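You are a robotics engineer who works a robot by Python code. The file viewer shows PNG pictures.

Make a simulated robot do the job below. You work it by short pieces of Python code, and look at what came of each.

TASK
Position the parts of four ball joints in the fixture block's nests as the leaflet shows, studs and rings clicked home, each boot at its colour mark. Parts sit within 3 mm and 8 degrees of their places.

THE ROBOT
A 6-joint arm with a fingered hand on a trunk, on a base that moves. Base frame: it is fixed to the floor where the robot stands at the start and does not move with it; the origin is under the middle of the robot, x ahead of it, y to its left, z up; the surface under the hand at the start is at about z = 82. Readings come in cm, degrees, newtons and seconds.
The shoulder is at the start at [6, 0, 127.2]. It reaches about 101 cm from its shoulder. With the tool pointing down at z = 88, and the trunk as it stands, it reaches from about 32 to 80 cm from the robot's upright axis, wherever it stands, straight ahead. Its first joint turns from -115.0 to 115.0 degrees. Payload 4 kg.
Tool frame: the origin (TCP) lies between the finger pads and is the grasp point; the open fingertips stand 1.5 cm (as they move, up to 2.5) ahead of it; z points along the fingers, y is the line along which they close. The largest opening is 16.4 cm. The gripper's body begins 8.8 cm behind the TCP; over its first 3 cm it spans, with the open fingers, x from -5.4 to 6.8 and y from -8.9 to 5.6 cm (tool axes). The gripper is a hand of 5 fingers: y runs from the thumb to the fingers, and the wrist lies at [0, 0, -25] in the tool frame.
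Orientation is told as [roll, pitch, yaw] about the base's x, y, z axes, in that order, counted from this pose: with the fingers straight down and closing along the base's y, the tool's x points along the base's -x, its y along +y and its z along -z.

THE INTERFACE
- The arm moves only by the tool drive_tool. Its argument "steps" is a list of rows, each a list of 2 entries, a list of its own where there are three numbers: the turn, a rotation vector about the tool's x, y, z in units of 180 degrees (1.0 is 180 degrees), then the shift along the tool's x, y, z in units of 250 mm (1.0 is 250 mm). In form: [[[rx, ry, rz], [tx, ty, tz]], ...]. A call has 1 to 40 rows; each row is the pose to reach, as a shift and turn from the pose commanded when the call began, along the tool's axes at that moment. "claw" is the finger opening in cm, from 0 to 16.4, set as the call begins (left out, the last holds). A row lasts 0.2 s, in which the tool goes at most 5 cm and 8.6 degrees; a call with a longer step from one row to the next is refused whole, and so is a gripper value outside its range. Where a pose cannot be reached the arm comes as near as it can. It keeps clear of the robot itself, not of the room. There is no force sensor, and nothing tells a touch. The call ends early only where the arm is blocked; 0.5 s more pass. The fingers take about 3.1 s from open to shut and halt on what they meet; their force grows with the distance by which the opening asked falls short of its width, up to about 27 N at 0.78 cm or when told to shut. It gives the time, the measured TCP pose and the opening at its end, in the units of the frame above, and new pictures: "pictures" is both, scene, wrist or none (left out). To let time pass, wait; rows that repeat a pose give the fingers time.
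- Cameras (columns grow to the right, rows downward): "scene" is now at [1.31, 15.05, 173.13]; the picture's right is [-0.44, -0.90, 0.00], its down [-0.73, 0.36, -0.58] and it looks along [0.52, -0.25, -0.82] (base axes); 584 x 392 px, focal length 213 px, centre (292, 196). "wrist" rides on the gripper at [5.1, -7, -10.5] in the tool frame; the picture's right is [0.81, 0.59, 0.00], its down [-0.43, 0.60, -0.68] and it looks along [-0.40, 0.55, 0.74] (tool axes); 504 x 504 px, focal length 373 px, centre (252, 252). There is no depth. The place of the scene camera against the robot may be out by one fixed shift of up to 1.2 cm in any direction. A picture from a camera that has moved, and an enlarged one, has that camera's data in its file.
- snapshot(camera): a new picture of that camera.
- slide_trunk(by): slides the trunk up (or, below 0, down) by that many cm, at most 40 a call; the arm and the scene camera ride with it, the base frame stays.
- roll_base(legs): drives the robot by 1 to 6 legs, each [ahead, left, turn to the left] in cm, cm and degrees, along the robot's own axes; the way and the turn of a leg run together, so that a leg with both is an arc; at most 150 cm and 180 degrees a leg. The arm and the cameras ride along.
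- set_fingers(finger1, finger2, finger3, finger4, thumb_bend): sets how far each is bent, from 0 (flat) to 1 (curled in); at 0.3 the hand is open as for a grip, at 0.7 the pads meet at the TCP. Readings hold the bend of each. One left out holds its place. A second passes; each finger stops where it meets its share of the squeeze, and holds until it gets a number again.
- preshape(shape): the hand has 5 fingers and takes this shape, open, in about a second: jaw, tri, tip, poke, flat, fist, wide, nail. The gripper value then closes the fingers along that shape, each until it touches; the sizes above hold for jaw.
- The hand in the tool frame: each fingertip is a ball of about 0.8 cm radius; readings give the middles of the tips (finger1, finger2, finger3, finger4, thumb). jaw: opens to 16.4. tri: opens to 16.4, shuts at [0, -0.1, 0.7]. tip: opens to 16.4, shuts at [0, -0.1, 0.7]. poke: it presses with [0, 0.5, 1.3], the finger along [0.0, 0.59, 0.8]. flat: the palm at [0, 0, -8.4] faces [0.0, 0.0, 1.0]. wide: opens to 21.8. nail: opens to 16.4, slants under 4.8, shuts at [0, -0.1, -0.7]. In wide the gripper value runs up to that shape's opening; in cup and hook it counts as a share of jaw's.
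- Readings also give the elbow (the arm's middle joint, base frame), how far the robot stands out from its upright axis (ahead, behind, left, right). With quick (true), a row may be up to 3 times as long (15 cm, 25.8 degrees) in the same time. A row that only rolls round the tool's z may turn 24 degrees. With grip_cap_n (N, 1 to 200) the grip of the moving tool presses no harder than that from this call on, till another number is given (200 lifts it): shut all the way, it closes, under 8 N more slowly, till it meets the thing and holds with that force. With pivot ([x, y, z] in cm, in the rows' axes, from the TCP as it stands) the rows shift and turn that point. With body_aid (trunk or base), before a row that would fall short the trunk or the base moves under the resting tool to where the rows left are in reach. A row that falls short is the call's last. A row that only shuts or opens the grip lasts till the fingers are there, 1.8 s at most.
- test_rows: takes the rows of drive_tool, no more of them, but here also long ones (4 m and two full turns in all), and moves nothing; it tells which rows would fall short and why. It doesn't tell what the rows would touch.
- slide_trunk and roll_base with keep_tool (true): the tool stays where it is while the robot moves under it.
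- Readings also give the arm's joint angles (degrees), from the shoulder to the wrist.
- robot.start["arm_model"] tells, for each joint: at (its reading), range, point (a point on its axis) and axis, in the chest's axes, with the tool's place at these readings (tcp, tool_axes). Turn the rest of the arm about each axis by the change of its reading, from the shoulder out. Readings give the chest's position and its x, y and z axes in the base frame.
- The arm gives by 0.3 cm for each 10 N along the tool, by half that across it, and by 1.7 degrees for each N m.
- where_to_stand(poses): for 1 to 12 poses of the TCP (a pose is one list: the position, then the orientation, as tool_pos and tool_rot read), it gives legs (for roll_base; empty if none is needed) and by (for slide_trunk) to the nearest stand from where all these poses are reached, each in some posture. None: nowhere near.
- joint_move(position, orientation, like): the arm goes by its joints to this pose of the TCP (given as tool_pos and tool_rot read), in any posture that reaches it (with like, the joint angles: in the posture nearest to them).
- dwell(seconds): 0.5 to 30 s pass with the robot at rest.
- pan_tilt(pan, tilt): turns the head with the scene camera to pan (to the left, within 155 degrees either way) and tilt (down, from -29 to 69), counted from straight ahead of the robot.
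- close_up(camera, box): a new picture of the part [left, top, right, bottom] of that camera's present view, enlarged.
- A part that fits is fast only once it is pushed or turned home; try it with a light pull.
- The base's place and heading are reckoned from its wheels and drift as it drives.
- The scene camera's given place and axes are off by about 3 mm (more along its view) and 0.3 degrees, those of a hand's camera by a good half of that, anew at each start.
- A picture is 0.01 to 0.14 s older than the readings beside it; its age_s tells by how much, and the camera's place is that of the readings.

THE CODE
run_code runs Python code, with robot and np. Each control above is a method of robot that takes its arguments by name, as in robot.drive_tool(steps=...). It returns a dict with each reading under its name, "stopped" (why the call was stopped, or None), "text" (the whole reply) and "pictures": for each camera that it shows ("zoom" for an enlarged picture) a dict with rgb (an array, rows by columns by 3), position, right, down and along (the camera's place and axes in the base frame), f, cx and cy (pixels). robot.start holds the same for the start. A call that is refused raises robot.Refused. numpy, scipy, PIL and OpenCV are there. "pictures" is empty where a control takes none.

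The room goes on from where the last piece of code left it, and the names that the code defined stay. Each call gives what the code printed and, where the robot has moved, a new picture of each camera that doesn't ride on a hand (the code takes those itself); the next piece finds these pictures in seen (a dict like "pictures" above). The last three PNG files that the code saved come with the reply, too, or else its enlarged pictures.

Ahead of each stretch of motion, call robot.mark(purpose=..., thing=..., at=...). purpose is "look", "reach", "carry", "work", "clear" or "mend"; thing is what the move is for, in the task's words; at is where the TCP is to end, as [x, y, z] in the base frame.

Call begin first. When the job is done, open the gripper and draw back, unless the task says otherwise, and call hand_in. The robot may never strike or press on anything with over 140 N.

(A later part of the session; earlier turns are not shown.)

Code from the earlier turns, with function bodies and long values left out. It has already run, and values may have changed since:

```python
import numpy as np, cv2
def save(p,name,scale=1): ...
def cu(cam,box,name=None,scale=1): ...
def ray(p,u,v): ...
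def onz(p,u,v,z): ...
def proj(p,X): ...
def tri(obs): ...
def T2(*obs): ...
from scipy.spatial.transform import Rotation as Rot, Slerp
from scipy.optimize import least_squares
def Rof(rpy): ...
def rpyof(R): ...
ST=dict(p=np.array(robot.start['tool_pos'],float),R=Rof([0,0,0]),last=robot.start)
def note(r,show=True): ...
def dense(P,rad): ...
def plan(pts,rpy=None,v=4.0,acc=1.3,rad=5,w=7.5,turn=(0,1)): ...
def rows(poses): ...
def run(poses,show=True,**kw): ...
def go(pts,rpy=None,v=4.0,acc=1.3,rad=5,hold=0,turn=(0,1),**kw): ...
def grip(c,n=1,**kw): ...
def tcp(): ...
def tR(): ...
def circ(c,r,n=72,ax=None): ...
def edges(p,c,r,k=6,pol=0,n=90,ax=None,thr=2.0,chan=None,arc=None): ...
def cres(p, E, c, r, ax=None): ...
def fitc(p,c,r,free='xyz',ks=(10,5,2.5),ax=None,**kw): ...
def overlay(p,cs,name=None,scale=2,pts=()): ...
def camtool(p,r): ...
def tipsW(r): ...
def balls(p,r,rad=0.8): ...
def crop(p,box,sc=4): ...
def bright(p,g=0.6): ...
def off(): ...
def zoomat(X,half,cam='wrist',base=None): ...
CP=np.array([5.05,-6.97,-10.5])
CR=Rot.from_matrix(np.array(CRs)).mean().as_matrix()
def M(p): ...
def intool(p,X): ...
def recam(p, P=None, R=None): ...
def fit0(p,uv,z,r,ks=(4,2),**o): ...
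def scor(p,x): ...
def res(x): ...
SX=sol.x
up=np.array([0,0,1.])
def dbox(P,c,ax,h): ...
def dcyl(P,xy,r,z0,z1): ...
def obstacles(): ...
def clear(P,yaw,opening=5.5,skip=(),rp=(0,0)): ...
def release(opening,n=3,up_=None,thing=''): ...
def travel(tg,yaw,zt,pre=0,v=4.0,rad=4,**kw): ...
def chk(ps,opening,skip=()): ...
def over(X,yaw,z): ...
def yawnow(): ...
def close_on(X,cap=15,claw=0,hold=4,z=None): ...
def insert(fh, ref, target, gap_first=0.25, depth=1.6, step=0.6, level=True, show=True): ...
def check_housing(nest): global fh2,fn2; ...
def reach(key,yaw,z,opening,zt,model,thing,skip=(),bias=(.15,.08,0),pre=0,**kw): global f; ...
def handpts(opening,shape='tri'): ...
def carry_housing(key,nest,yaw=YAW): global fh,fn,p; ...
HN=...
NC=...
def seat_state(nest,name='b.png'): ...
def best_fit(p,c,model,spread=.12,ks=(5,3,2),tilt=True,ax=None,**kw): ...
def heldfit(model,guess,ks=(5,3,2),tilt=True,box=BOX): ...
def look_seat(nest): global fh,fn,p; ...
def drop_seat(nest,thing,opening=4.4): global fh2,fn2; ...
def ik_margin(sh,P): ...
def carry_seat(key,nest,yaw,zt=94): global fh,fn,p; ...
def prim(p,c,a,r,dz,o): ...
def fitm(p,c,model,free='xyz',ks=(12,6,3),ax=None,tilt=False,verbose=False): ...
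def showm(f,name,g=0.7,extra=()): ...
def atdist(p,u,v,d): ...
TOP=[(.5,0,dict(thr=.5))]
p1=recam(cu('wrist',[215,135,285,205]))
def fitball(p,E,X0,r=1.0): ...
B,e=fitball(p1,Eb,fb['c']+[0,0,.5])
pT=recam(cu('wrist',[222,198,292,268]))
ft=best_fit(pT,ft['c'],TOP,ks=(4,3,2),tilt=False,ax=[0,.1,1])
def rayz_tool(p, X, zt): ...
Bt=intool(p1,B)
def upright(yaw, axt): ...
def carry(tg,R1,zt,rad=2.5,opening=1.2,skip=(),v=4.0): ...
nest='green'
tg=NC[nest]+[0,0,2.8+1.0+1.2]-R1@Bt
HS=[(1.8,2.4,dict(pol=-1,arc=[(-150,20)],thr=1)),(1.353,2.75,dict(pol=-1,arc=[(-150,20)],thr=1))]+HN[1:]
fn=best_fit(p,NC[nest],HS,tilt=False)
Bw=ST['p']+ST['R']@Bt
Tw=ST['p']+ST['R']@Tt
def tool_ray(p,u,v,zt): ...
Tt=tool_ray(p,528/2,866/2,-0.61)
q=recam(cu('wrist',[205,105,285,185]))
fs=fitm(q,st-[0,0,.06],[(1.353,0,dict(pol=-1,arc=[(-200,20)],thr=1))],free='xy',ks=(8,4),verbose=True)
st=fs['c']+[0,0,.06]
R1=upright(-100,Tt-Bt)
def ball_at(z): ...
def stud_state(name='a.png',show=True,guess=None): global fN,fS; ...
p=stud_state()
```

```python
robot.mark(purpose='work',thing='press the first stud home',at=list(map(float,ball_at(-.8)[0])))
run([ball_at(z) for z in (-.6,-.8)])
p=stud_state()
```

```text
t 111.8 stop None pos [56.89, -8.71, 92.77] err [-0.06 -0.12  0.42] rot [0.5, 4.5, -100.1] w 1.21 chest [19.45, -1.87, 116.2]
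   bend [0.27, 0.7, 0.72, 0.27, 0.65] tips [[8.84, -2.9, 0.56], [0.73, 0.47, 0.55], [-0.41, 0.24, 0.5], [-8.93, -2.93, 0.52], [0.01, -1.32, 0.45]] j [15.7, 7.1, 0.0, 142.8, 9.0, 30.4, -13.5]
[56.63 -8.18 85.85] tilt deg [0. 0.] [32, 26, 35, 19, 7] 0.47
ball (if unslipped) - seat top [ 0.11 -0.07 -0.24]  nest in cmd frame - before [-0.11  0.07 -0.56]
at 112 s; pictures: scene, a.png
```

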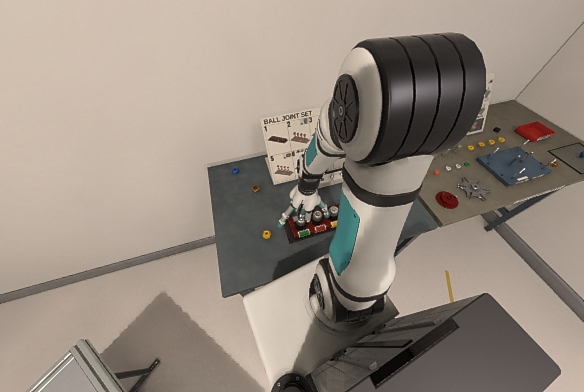

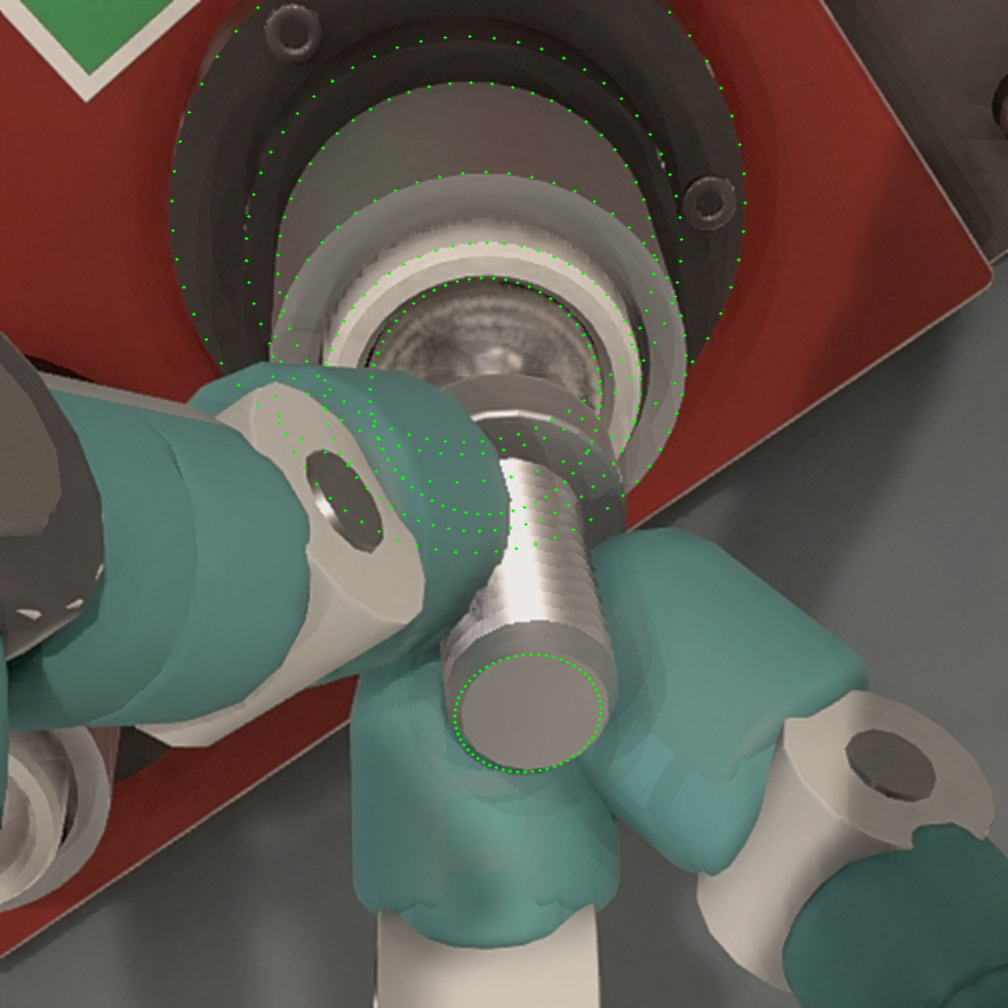

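```python
pPrev=p
run([ball_at(z) for z in (-1.0,-1.2)])
p=stud_state()
```

```text
t 112.7 stop None pos [56.78, -8.66, 92.43] err [-0.17 -0.07  0.48] rot [0.6, 4.5, -100.1] w 1.18 chest [19.48, -1.88, 116.2]
   bend [0.27, 0.71, 0.74, 0.27, 0.65] tips [[8.84, -2.9, 0.56], [0.8, 0.29, 0.51], [-0.13, -0.12, 0.22], [-8.93, -2.93, 0.52], [0.01, -1.56, 0.38]] j [15.9, 7.8, 0.0, 142.9, 9.6, 29.5, -14.2]
[56.44 -8.02 87.68] tilt deg [0. 0.] [12, 2, 13, 11, 12] 0.56
ball (if unslipped) - seat top [ 0.31 -0.23 -2.47]  nest in cmd frame - before [-0.31  0.23  1.27]
at 113 s; pictures: scene, a.png
```

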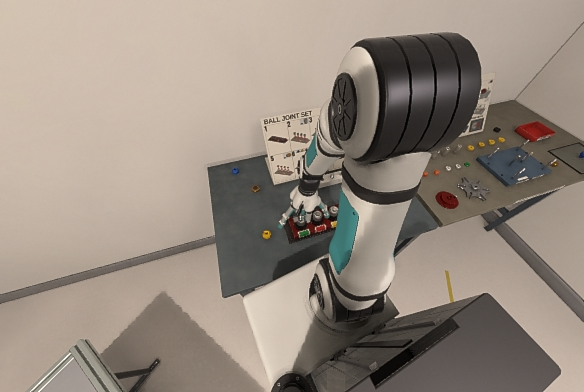

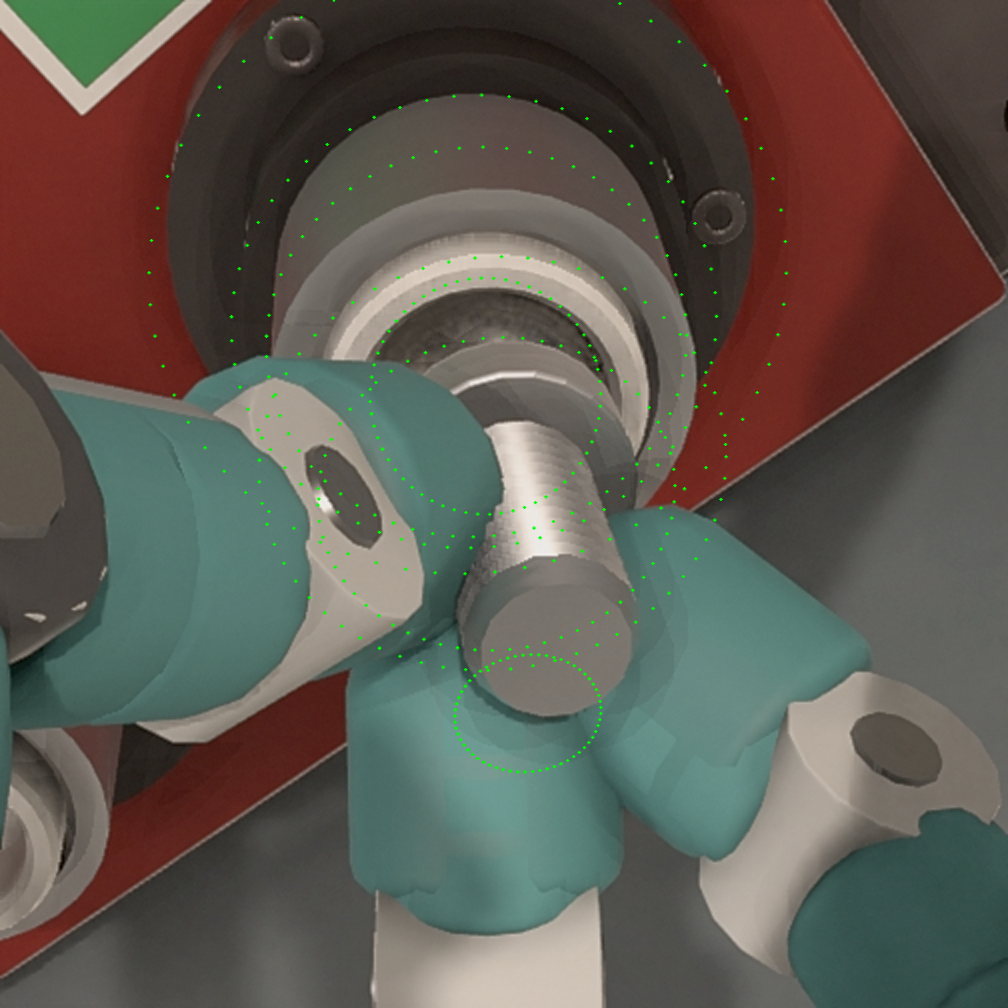

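```python
p=stud_state(guess=np.array([56.68,-8.22,85.75]))
q=recam(cu('wrist',[205,130,305,240]));save(bright(q,.8),'b.png',2)
Sx=scor(cu('scene',[280,195,330,228],'c.png',2),SX)
stc=fN['c']+[0,0,2.8]
for zb in (-.1,-.4):
    Bc=stc+[0,0,zb]; o,d=ray(p,556/2,654/2)
    b=(o-Bc)@d; t=-b-np.sqrt(b*b-((o-Bc)@(o-Bc)-4.56**2)); Tc=o+t*d
    print(zb,Tc,'tilt',np.degrees((Tc-Bc)[:2]/4.56),'in tool',intool(p,Tc))
```

```text
[56.62 -8.14 85.88] tilt deg [0. 0.] [37, 22, 13, 19, 8] 0.48
ball (if unslipped) - seat top [ 0.12 -0.11 -0.67]  nest in cmd frame - before [-0.12  0.11 -0.53]
-0.1 [56.25 -7.55 93.09] tilt [-4.67  7.49] in tool [ 1.   -0.86 -1.06]
-0.4 [56.41 -7.67 92.81] tilt [-2.71  5.97] in tool [ 0.89 -0.69 -0.79]
at 113 s; pictures: a.png, b.png, c.png
```

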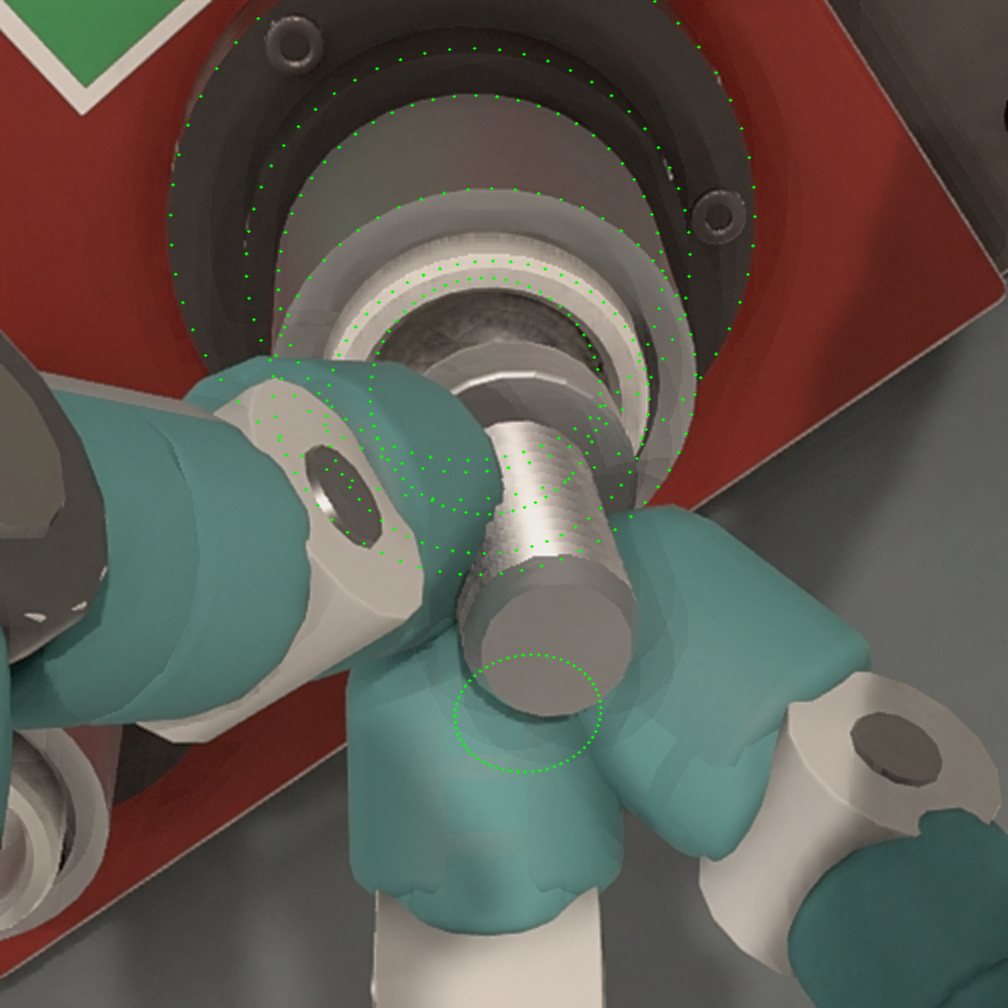

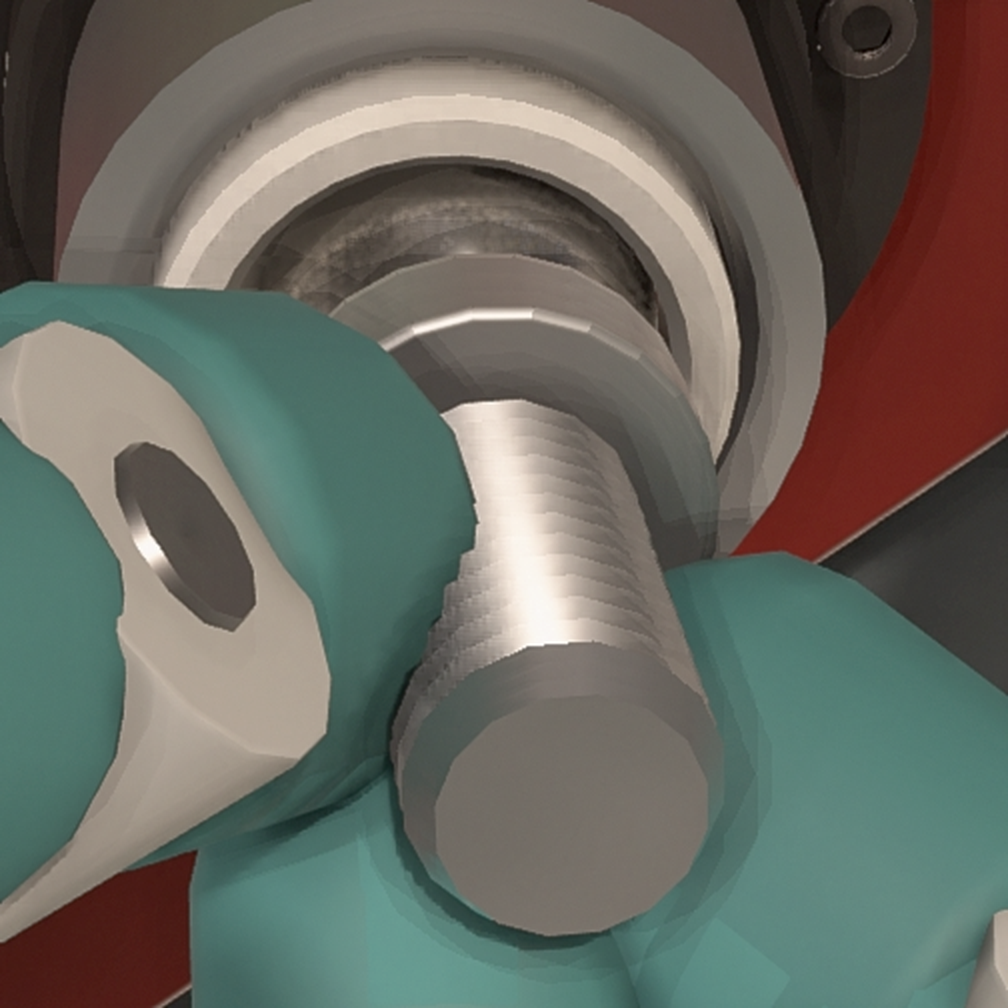

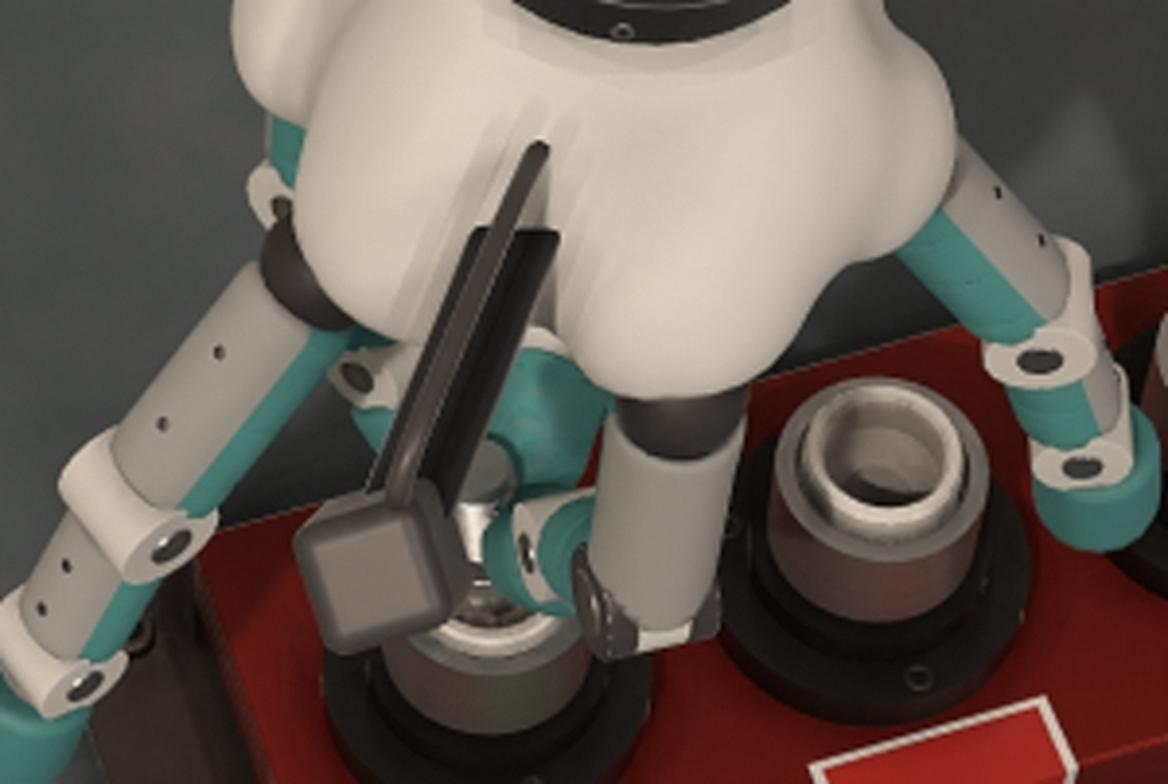

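```python
# collar edges calibrated on the picture taken in free air
Eh=np.array([(490,573),(582,569),(672,586),(750,623),(815,680),(855,745),(872,820)])/2
El=np.array([(385,478),(470,456),(560,452),(650,468),(720,502),(790,556)])/2
Tair=np.array(p1['position'])+M(p1)@np.linalg.solve(CR,np.array([0.32,-0.15,-0.61])-CP); aa=(Tair-B)/np.linalg.norm(Tair-B)
for E in (Eh,El):
    s=least_squares(lambda x:cres(p1,E,Tair+aa*x[0],x[1],aa),[-2.5,.98],jac='3-point');print(s.x,np.round(s.fun,1))
    s=least_squares(lambda x:cres(p1,E,Tair+aa*x[0],.975,aa),[-2.5],jac='3-point');print(s.x,np.round(s.fun,1))
    if E is Eh: DH=s.x[0]
    else: DL=s.x[0]
Eh2=np.array([(412,329),(470,316),(532,314),(590,327),(641,354),(682,395),(707,445),(715,498)])/2
El2=np.array([(345,296),(395,268),(450,255),(510,255),(570,268),(620,295),(660,335)])/2
ftop=fitm(q,Tc,TOP,ks=(6,3,2),ax=[-.05,.1,1],verbose=True);Et=ftop['E'][0]
def resS(x):
    a=np.r_[x[1:3],1];a/=np.linalg.norm(a);T=stc+[0,0,x[0]]+4.56*a
    return np.r_[cres(q,Eh2,T+DH*a,.975,a),cres(q,El2,T+DL*a,.975,a),.4*cres(q,Et,T,.5,a)]
s=least_squares(resS,[-.3,-.05,.1],jac='3-point');print(s.x[0],np.degrees(s.x[1:]),np.round(s.fun[:15],1),np.std(s.fun[15:])/.4)
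for zb in (-.1,-.2,-.3,-.4,-.5,-.6):
    s2=least_squares(lambda y:resS(np.r_[zb,y]),s.x[1:],jac='3-point');print(zb,np.degrees(s2.x),round(s2.cost,1))
```

```text
[-2.45  0.94] [ 0.7  0.4 -0.2 -0.5 -0.6 -0.4  0.8]
[-2.38] [-0.8 -0.8 -0.6  0.5  2.3  4.7  8.2]
[-3.03  0.97] [-0.6  0.2  0.3 -0.3  0.8 -0.3]
[-3.01] [-0.7  0.   0.1 -0.3  1.   0.2]
[56.49 -7.73 92.63] tilt deg [-2.86  5.73] [80] 0.49
-0.6490876537236325 [-1.23  4.89] [-0.7  0.6  0.3  0.  -0.   0.5  1.8  3.5 -1.6 -1.8 -0.6  0.4 -0.1 -0.3 -0.2] 0.5339127578765344
-0.1 [-5.19  8.1 ] 639.8
-0.2 [-4.47  7.51] 424.9
-0.3 [-3.75  6.93] 258.8
-0.4 [-3.03  6.34] 138.5
-0.5 [-2.31  5.76] 60.9
-0.6 [-1.58  5.18] 23.6
at 113 s; pictures: none, as the robot has not moved
```

```python
robot.mark(purpose='work',thing='light pull on the first stud',at=list(map(float,ST['p']+[.07,-.28,.85])))
a=ST['p'].copy()
run([(a+d,ST['R']) for d in np.array([[.03,-.12,.3],[.07,-.28,.55],[.07,-.28,.85]])])
p=stud_state(guess=np.array([56.7,-8.25,86.5]))
q=recam(cu('wrist',[200,130,300,240]));save(bright(q,.8),'b.png',2)
```

```text
t 113.8 stop None pos [56.74, -8.77, 92.96] err [-0.28  0.1   0.16] rot [0.4, 4.5, -100.0] w 0.16 chest [19.5, -1.87, 116.19]
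   bend [0.0, 0.66, 0.68, 0.0, 0.68] tips [[11.29, -3.67, -1.05], [0.64, 0.62, 1.06], [-0.43, 0.22, 0.95], [-11.17, -3.61, -1.13], [-0.06, -1.41, 0.65]] j [16.1, 7.0, 0.0, 142.7, 8.9, 30.7, -13.7]
[56.69 -8.29 86.46] tilt deg [0. 0.] [37, 26, 6, 15, 3] 0.44
ball (if unslipped) - seat top [ 0.12 -0.24 -0.4 ]  nest in cmd frame - before [-0.05 -0.04  0.05]
at 114 s; pictures: scene, a.png, b.png
```

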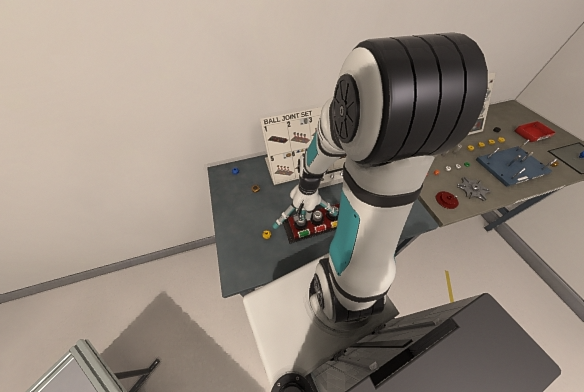

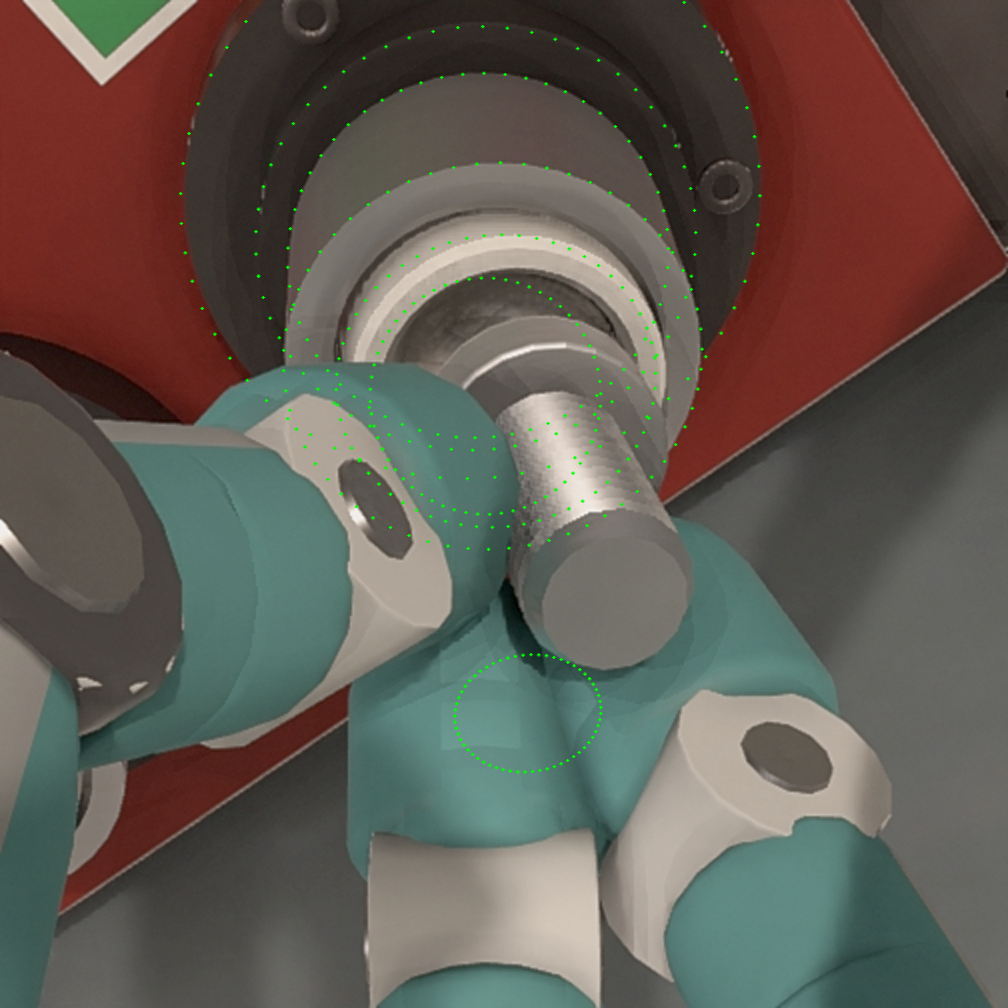

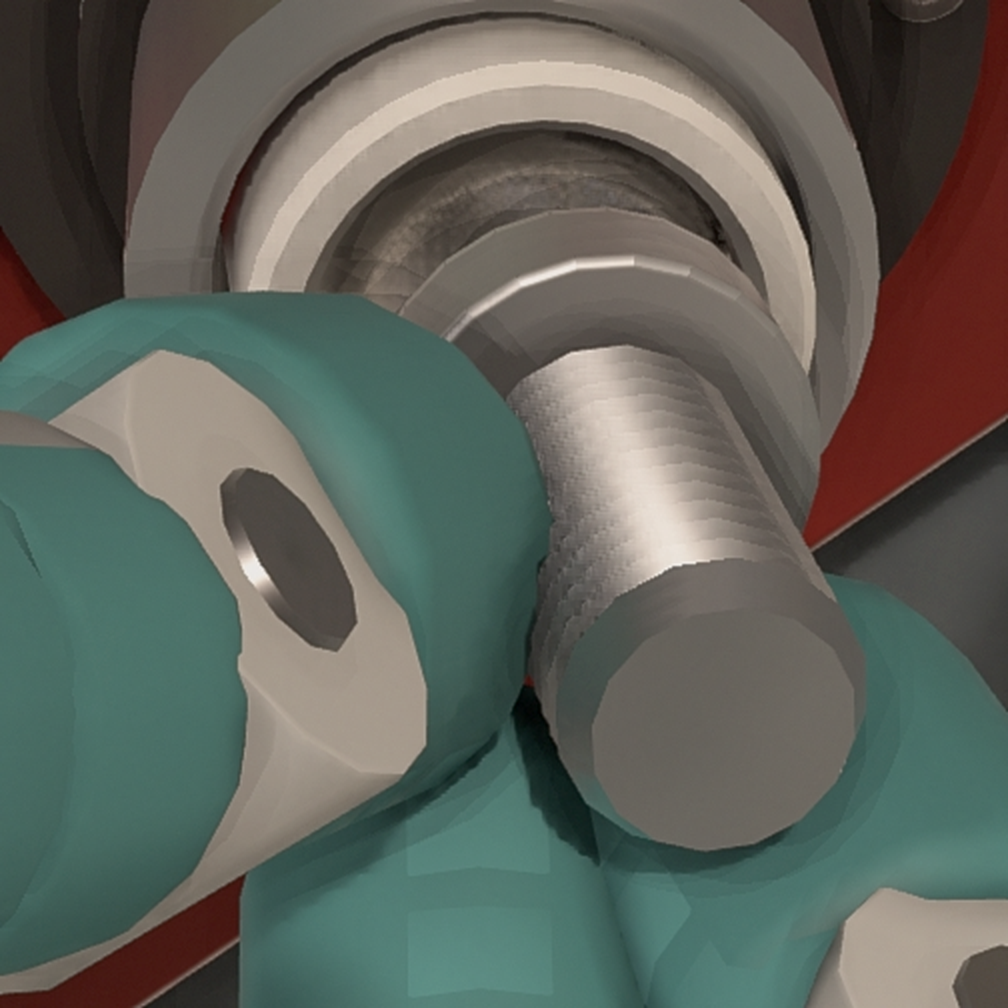

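```python
robot.mark(purpose='mend',thing='first stud, which slipped from the grip',at=list(map(float,ST['p'])))
grip(4.0)
p=stud_state(guess=np.array([56.7,-8.25,86.45]))
q=recam(cu('wrist',[190,120,320,250]));save(bright(q,.8),'b.png',2)
Sx=scor(cu('scene',[280,195,330,228],'c.png',2),SX)
```

```text
t 115.3 stop None pos [56.69, -8.78, 92.91] err [-0.33  0.09  0.11] rot [0.4, 4.5, -100.0] w 4.07 chest [19.58, -1.76, 116.21]
   bend [0.0, 0.6, 0.6, 0.0, 0.6] tips [[11.2, -3.6, -1.16], [1.61, 2.32, 0.73], [-1.6, 2.21, 0.73], [-11.16, -3.77, -1.06], [0.01, -2.77, 0.69]] j [16.1, 7.0, 0.0, 142.8, 8.9, 30.6, -13.8]
[56.74 -8.29 86.52] tilt deg [0. 0.] [37, 26, 7, 16, 3] 0.43
ball (if unslipped) - seat top [ 0.08 -0.24 -0.46]  nest in cmd frame - before [-0.01 -0.04  0.11]
at 115 s; pictures: scene, a.png, b.png, c.png
```

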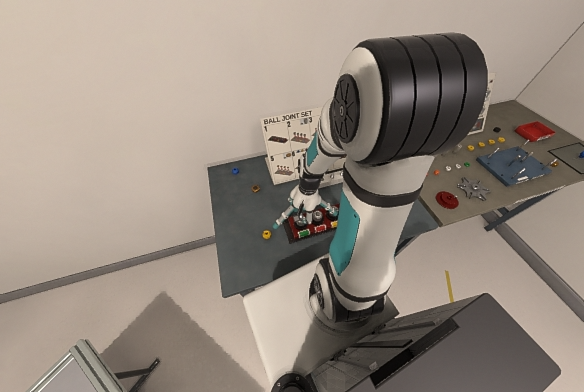

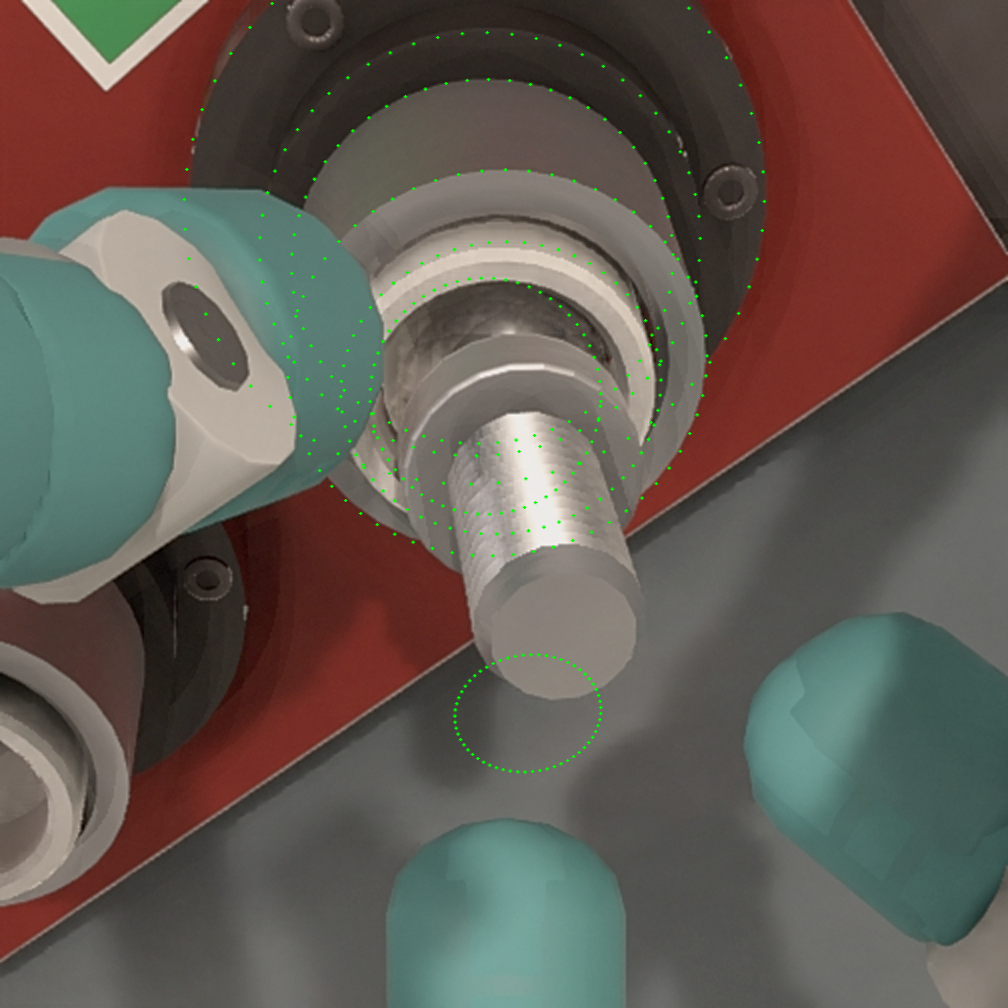

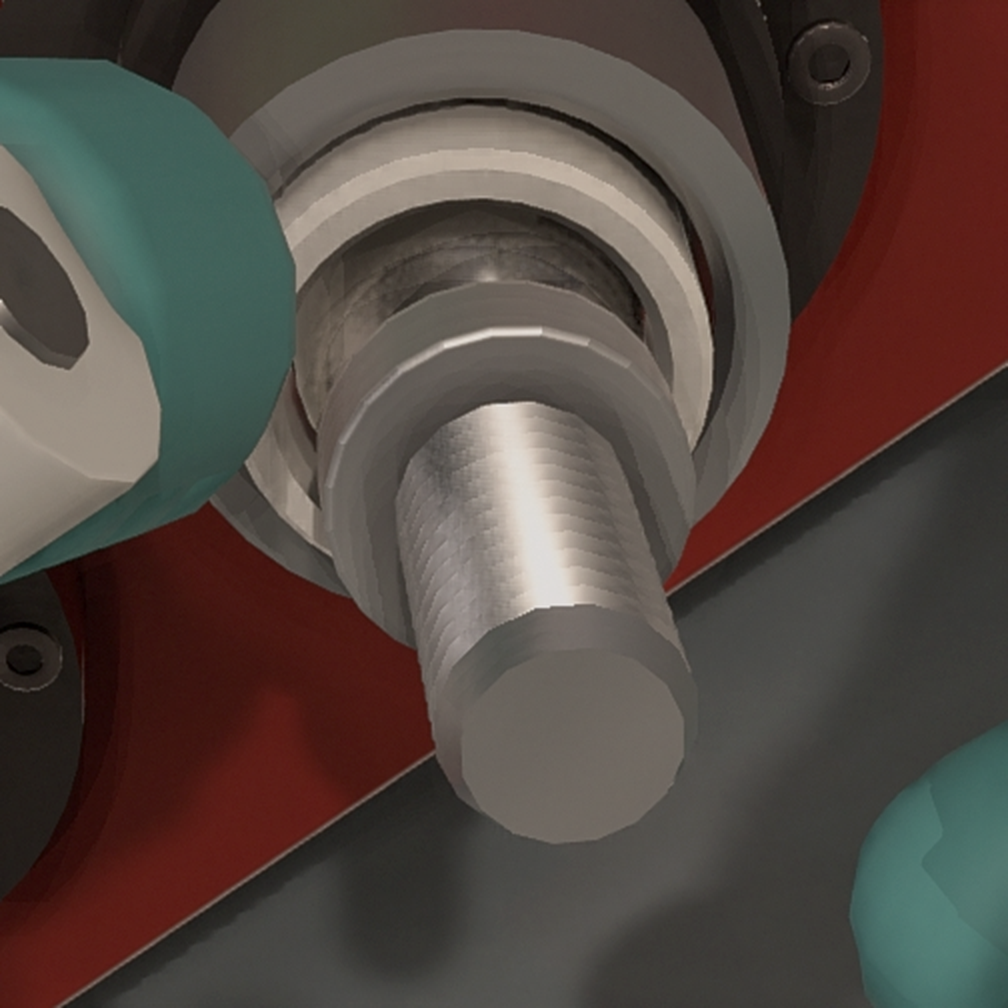

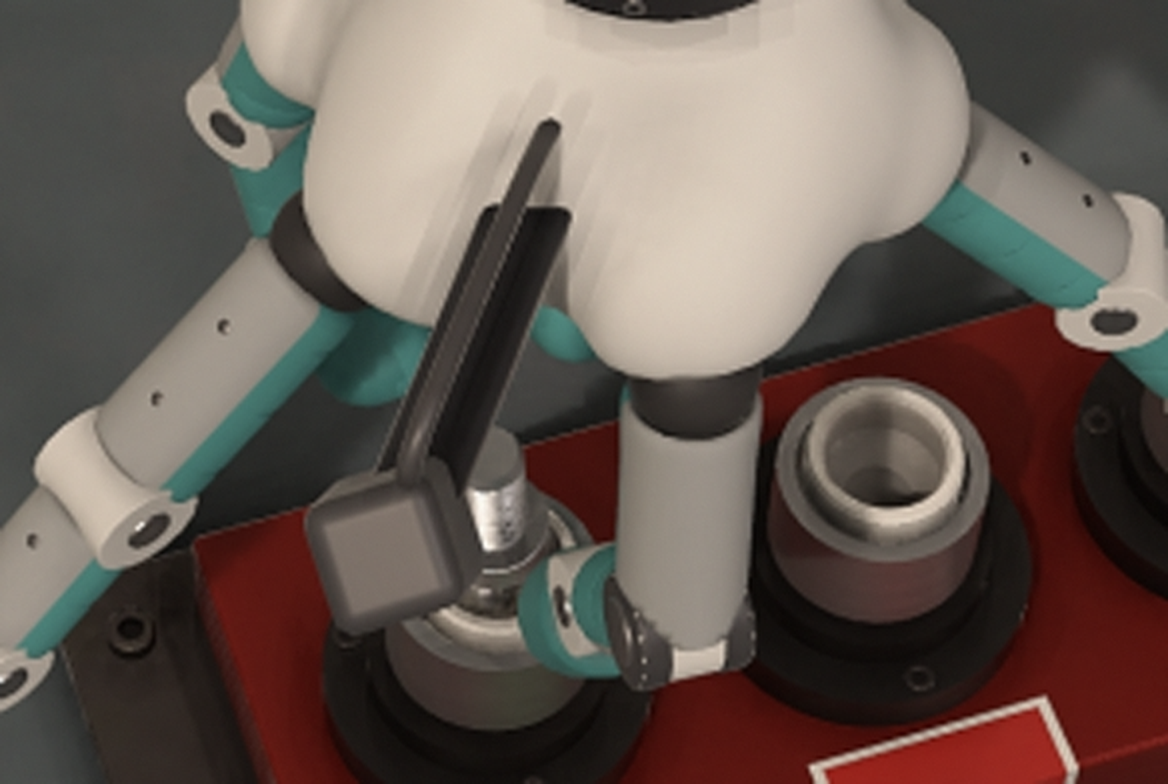

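```python
SM=[(.5,0,dict(thr=.5)),(.595,-.22,dict(thr=1,arc=[(-160,-20)])),(.97,-3.03,dict(thr=1,arc=[(-150,-30)])),(.975,-2.48,dict(thr=1,arc=[(-20,25),(155,200)]))]
def fit_stud(q,seat_top,x0=(-.6,0,0),model=SM,ks=(10,5,3,2),L=4.56,name=None):
    x=np.array(x0,float)
    def pose(x):
        a=np.r_[x[1:3],1];a/=np.linalg.norm(a);return seat_top+[0,0,x[0]]+L*a,a
    for k in ks:
        T,a=pose(x); Es=[edges(q,T+a*dz,r,k,ax=a,**o)[0] for r,dz,o in model]
        def res(x):
            T,a=pose(x);return np.concatenate([cres(q,E,T+a*dz,r,a) for E,(r,dz,o) in zip(Es,model) if len(E)])
        s=least_squares(lambda d:res(x+d),np.zeros(3),loss='cauchy',f_scale=max(.6,k/5),jac=lambda d:np.array([(res(x+d+1e-4*e)-res(x+d-1e-4*e))/2e-4 for e in np.eye(3)]).T);x=x+s.x
    T,a=pose(x);e=res(x)
    print('ball depth %.2f'%x[0],'tilt',np.degrees(x[1:]),'total %.1f'%np.degrees(np.linalg.norm(x[1:])),'inl',int((abs(e)<1.2).sum()),'/',len(e))
    if name: overlay(bright(q,.8),[(T+a*dz,r,a) for r,dz,o in model]+[(seat_top-[0,0,.06],1.353),(seat_top-[0,0,.4],1.8)],name)
    return x,T,a
def stud_guess(q,seat_top,uv,zb=-.6,L=4.56):
    Bc=seat_top+[0,0,zb]; o,d=ray(q,*uv); b=(o-Bc)@d; t=-b-np.sqrt(b*b-((o-Bc)@(o-Bc)-L**2)); v=o+t*d-Bc; return (zb,v[0]/v[2],v[1]/v[2])
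fh_=best_fit(q,fN['c']+[0,0,2.4],[(1.8,0,dict(arc=[(-130,30),(110,150)],thr=1))],tilt=False)
fs_=best_fit(q,fN['c']+[0,0,2.75],[(1.353,0,dict(pol=-1,arc=[(-130,10)],thr=1))],tilt=False,free='xy')
print(fN['c'])
stc=fs_['c']+[0,0,.06]
x,T,a=fit_stud(q,stc,stud_guess(q,stc,(572/2,746/2)),name='a.png')
```

```text
[56.79 -8.33 88.75] tilt deg [0. 0.] [47] 0.28
[56.74 -8.35 89.26] tilt deg [0. 0.] [33] 0.34
[56.74 -8.29 86.52]
ball depth -0.71 tilt [-0.52  4.07] total 4.1 inl 143 / 178
at 115 s; pictures: a.png
```

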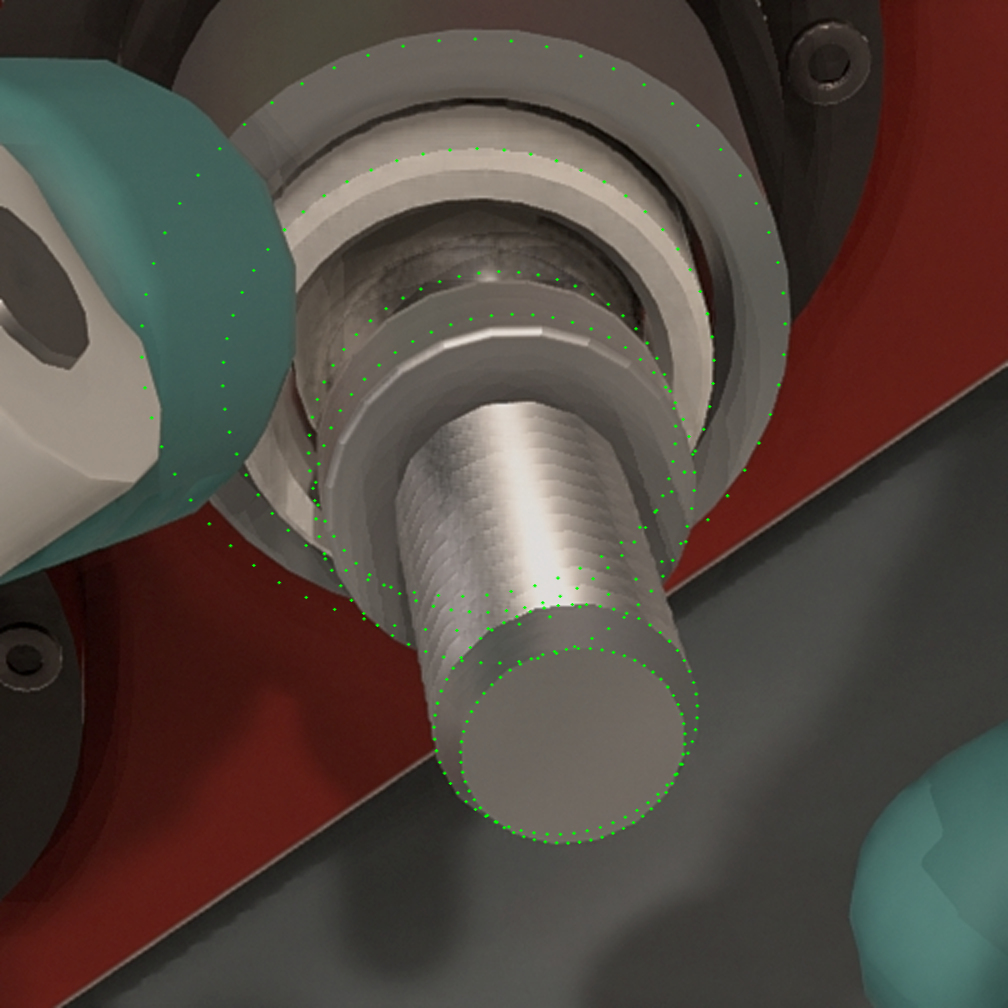

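```python
axis=np.array([56.77,-8.31,89.15])
robot.mark(purpose='mend',thing='stand the first stud upright',at=[56.77,-8.1,92.5])
note(robot.preshape(shape='jaw'))
r=go([[56.74,-8.1,92.55]],[0,0,-100],hold=10,claw=3.0)
p=recam(cu('wrist',[152,90,352,290]));save(bright(p,.8),'a.png',2)
```

```text
t 116.2 stop None pos [56.67, -8.82, 92.84] err [-0.35  0.05  0.04] rot [0.4, 4.5, -100.0] w 15.58 chest [19.58, -1.76, 116.21]
   bend [0.3, 0.31, 0.31, 0.3, 0.32] tips [[8.57, -2.81, 0.62], [5.22, 7.2, 0.65], [-5.17, 7.15, 0.74], [-8.6, -2.75, 0.62], [-0.02, -8.87, 0.72]] j [16.1, 7.0, 0.0, 142.8, 8.9, 30.5, -13.8]
t 119.0 stop None pos [56.38, -8.12, 92.5] err [-0.36 -0.02 -0.05] rot [-0.2, 0.0, -100.2] w 3.34 chest [19.58, -1.75, 116.21]
   bend [0.65, 0.65, 0.65, 0.65, 0.61] tips [[1.81, -0.53, 0.5], [1.11, 1.51, 0.46], [-1.04, 1.56, 0.47], [-1.82, -0.6, 0.52], [0.03, -2.39, 0.43]] j [11.4, 6.8, 0.0, 143.5, 0.1, 29.8, -1.4]
at 119 s; pictures: scene, a.png
```

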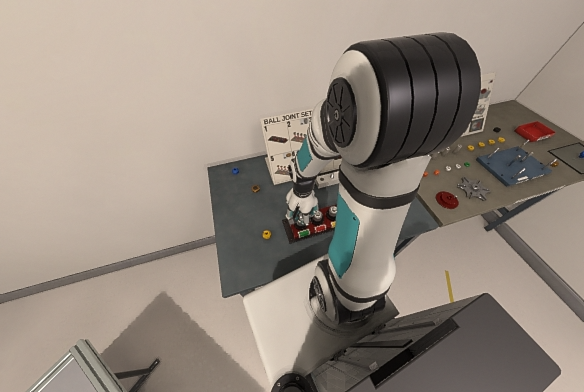

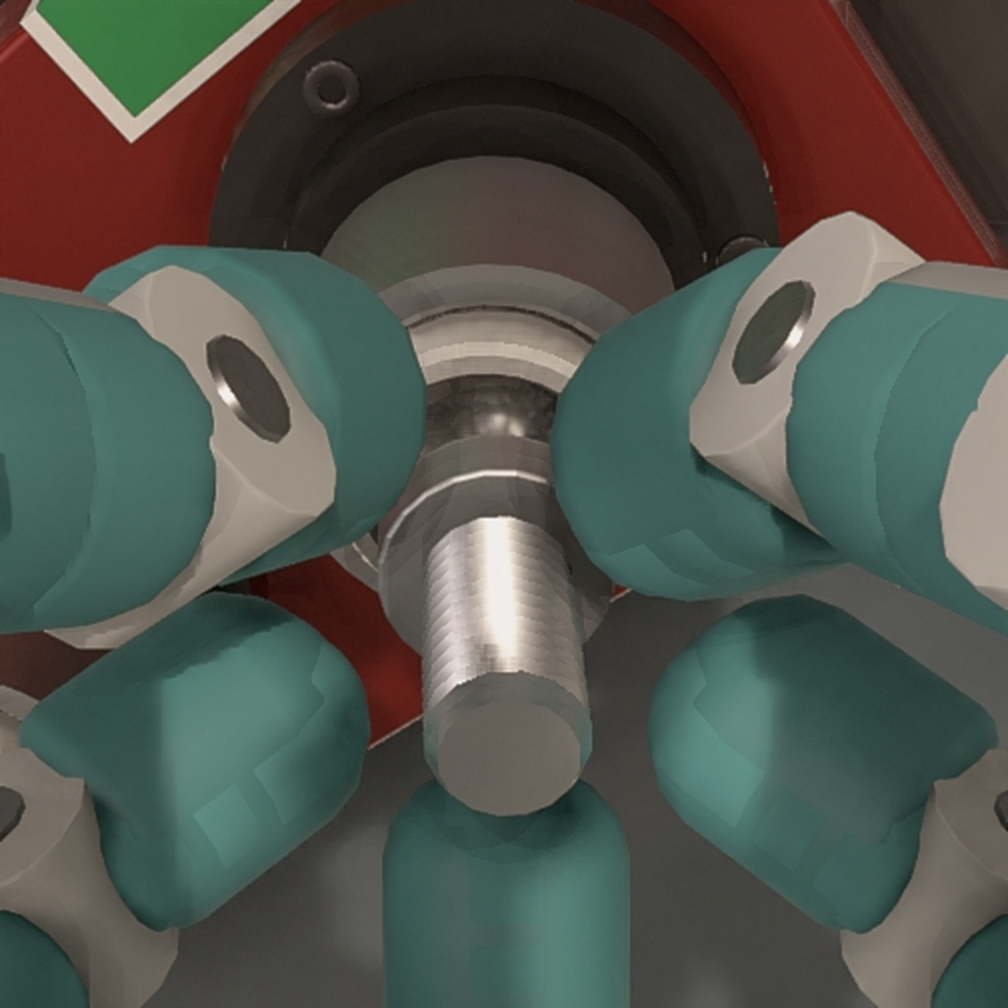

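```python
HS3=[(1.8,2.4,dict(pol=-1,arc=[(-120,-60)],thr=1)),(1.8,0.3,dict(arc=[(-150,-30)],thr=1)),(2.849,-0.714,dict(chan=(1,-1,0),pol=1,thr=.5,arc=[(-175,-5)])),(2.105,0,dict(chan=(0,1,0),pol=-1,thr=.5,arc=[(-160,-20)]))]
def state(guess,x0=None,name='a.png',uv=None):
    global fN,q
    q=recam(cu('wrist',[152,70,352,270]))
    fN=best_fit(q,guess,HS3,tilt=False)
    stc=fN['c']+[0,0,2.8]
    if uv is not None: x0=stud_guess(q,stc,uv)
    x,T,a=fit_stud(q,stc,x0,ks=(6,4,2),model=SM[:3]+[(.945,-2.45,dict(thr=1,pol=1,arc=[(-130,-50)]))])
    print('top in tool',intool(q,T))
    overlay(bright(q,.8),[(T+a*dz,r,a) for r,dz,o in SM]+[(stc-[0,0,.06],1.353)]+[prim(q,fN['c'],up,*m) for m in HS3],name)
    return x
x=state(np.array([56.77,-8.3,86.45]),uv=(509/2,758/2+20*2.52),name='b.png')
grip(0.0,n=1,grip_cap_n=15)
x2=state(fN['c'],x)
```

```text
[56.76 -8.31 86.57] tilt deg [0. 0.] [16, 19, 39, 21] 0.55
ball depth -0.69 tilt [-0.84  3.39] total 3.5 inl 146 / 161
top in tool [ 0.05 -0.06 -0.69]
t 120.9 stop None pos [56.37, -8.14, 92.55] err [-0.37 -0.04  0.  ] rot [-0.2, 0.0, -100.2] w 0.55 chest [19.57, -1.75, 116.21]
   bend [0.68, 0.69, 0.69, 0.68, 0.68] tips [[1.06, -0.32, 0.71], [0.6, 0.88, 0.69], [-0.6, 0.71, 0.73], [-0.94, -0.31, 0.71], [0.04, -1.19, 0.6]] j [11.3, 6.8, 0.0, 143.5, 0.0, 29.8, -1.2]
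[56.77 -8.27 86.57] tilt deg [0. 0.] [16, 21, 35, 18] 0.53
ball depth -0.74 tilt [-0.16  2.56] total 2.6 inl 128 / 139
top in tool [ 0.04  0.01 -0.64]
at 121 s; pictures: scene, b.png, a.png
```

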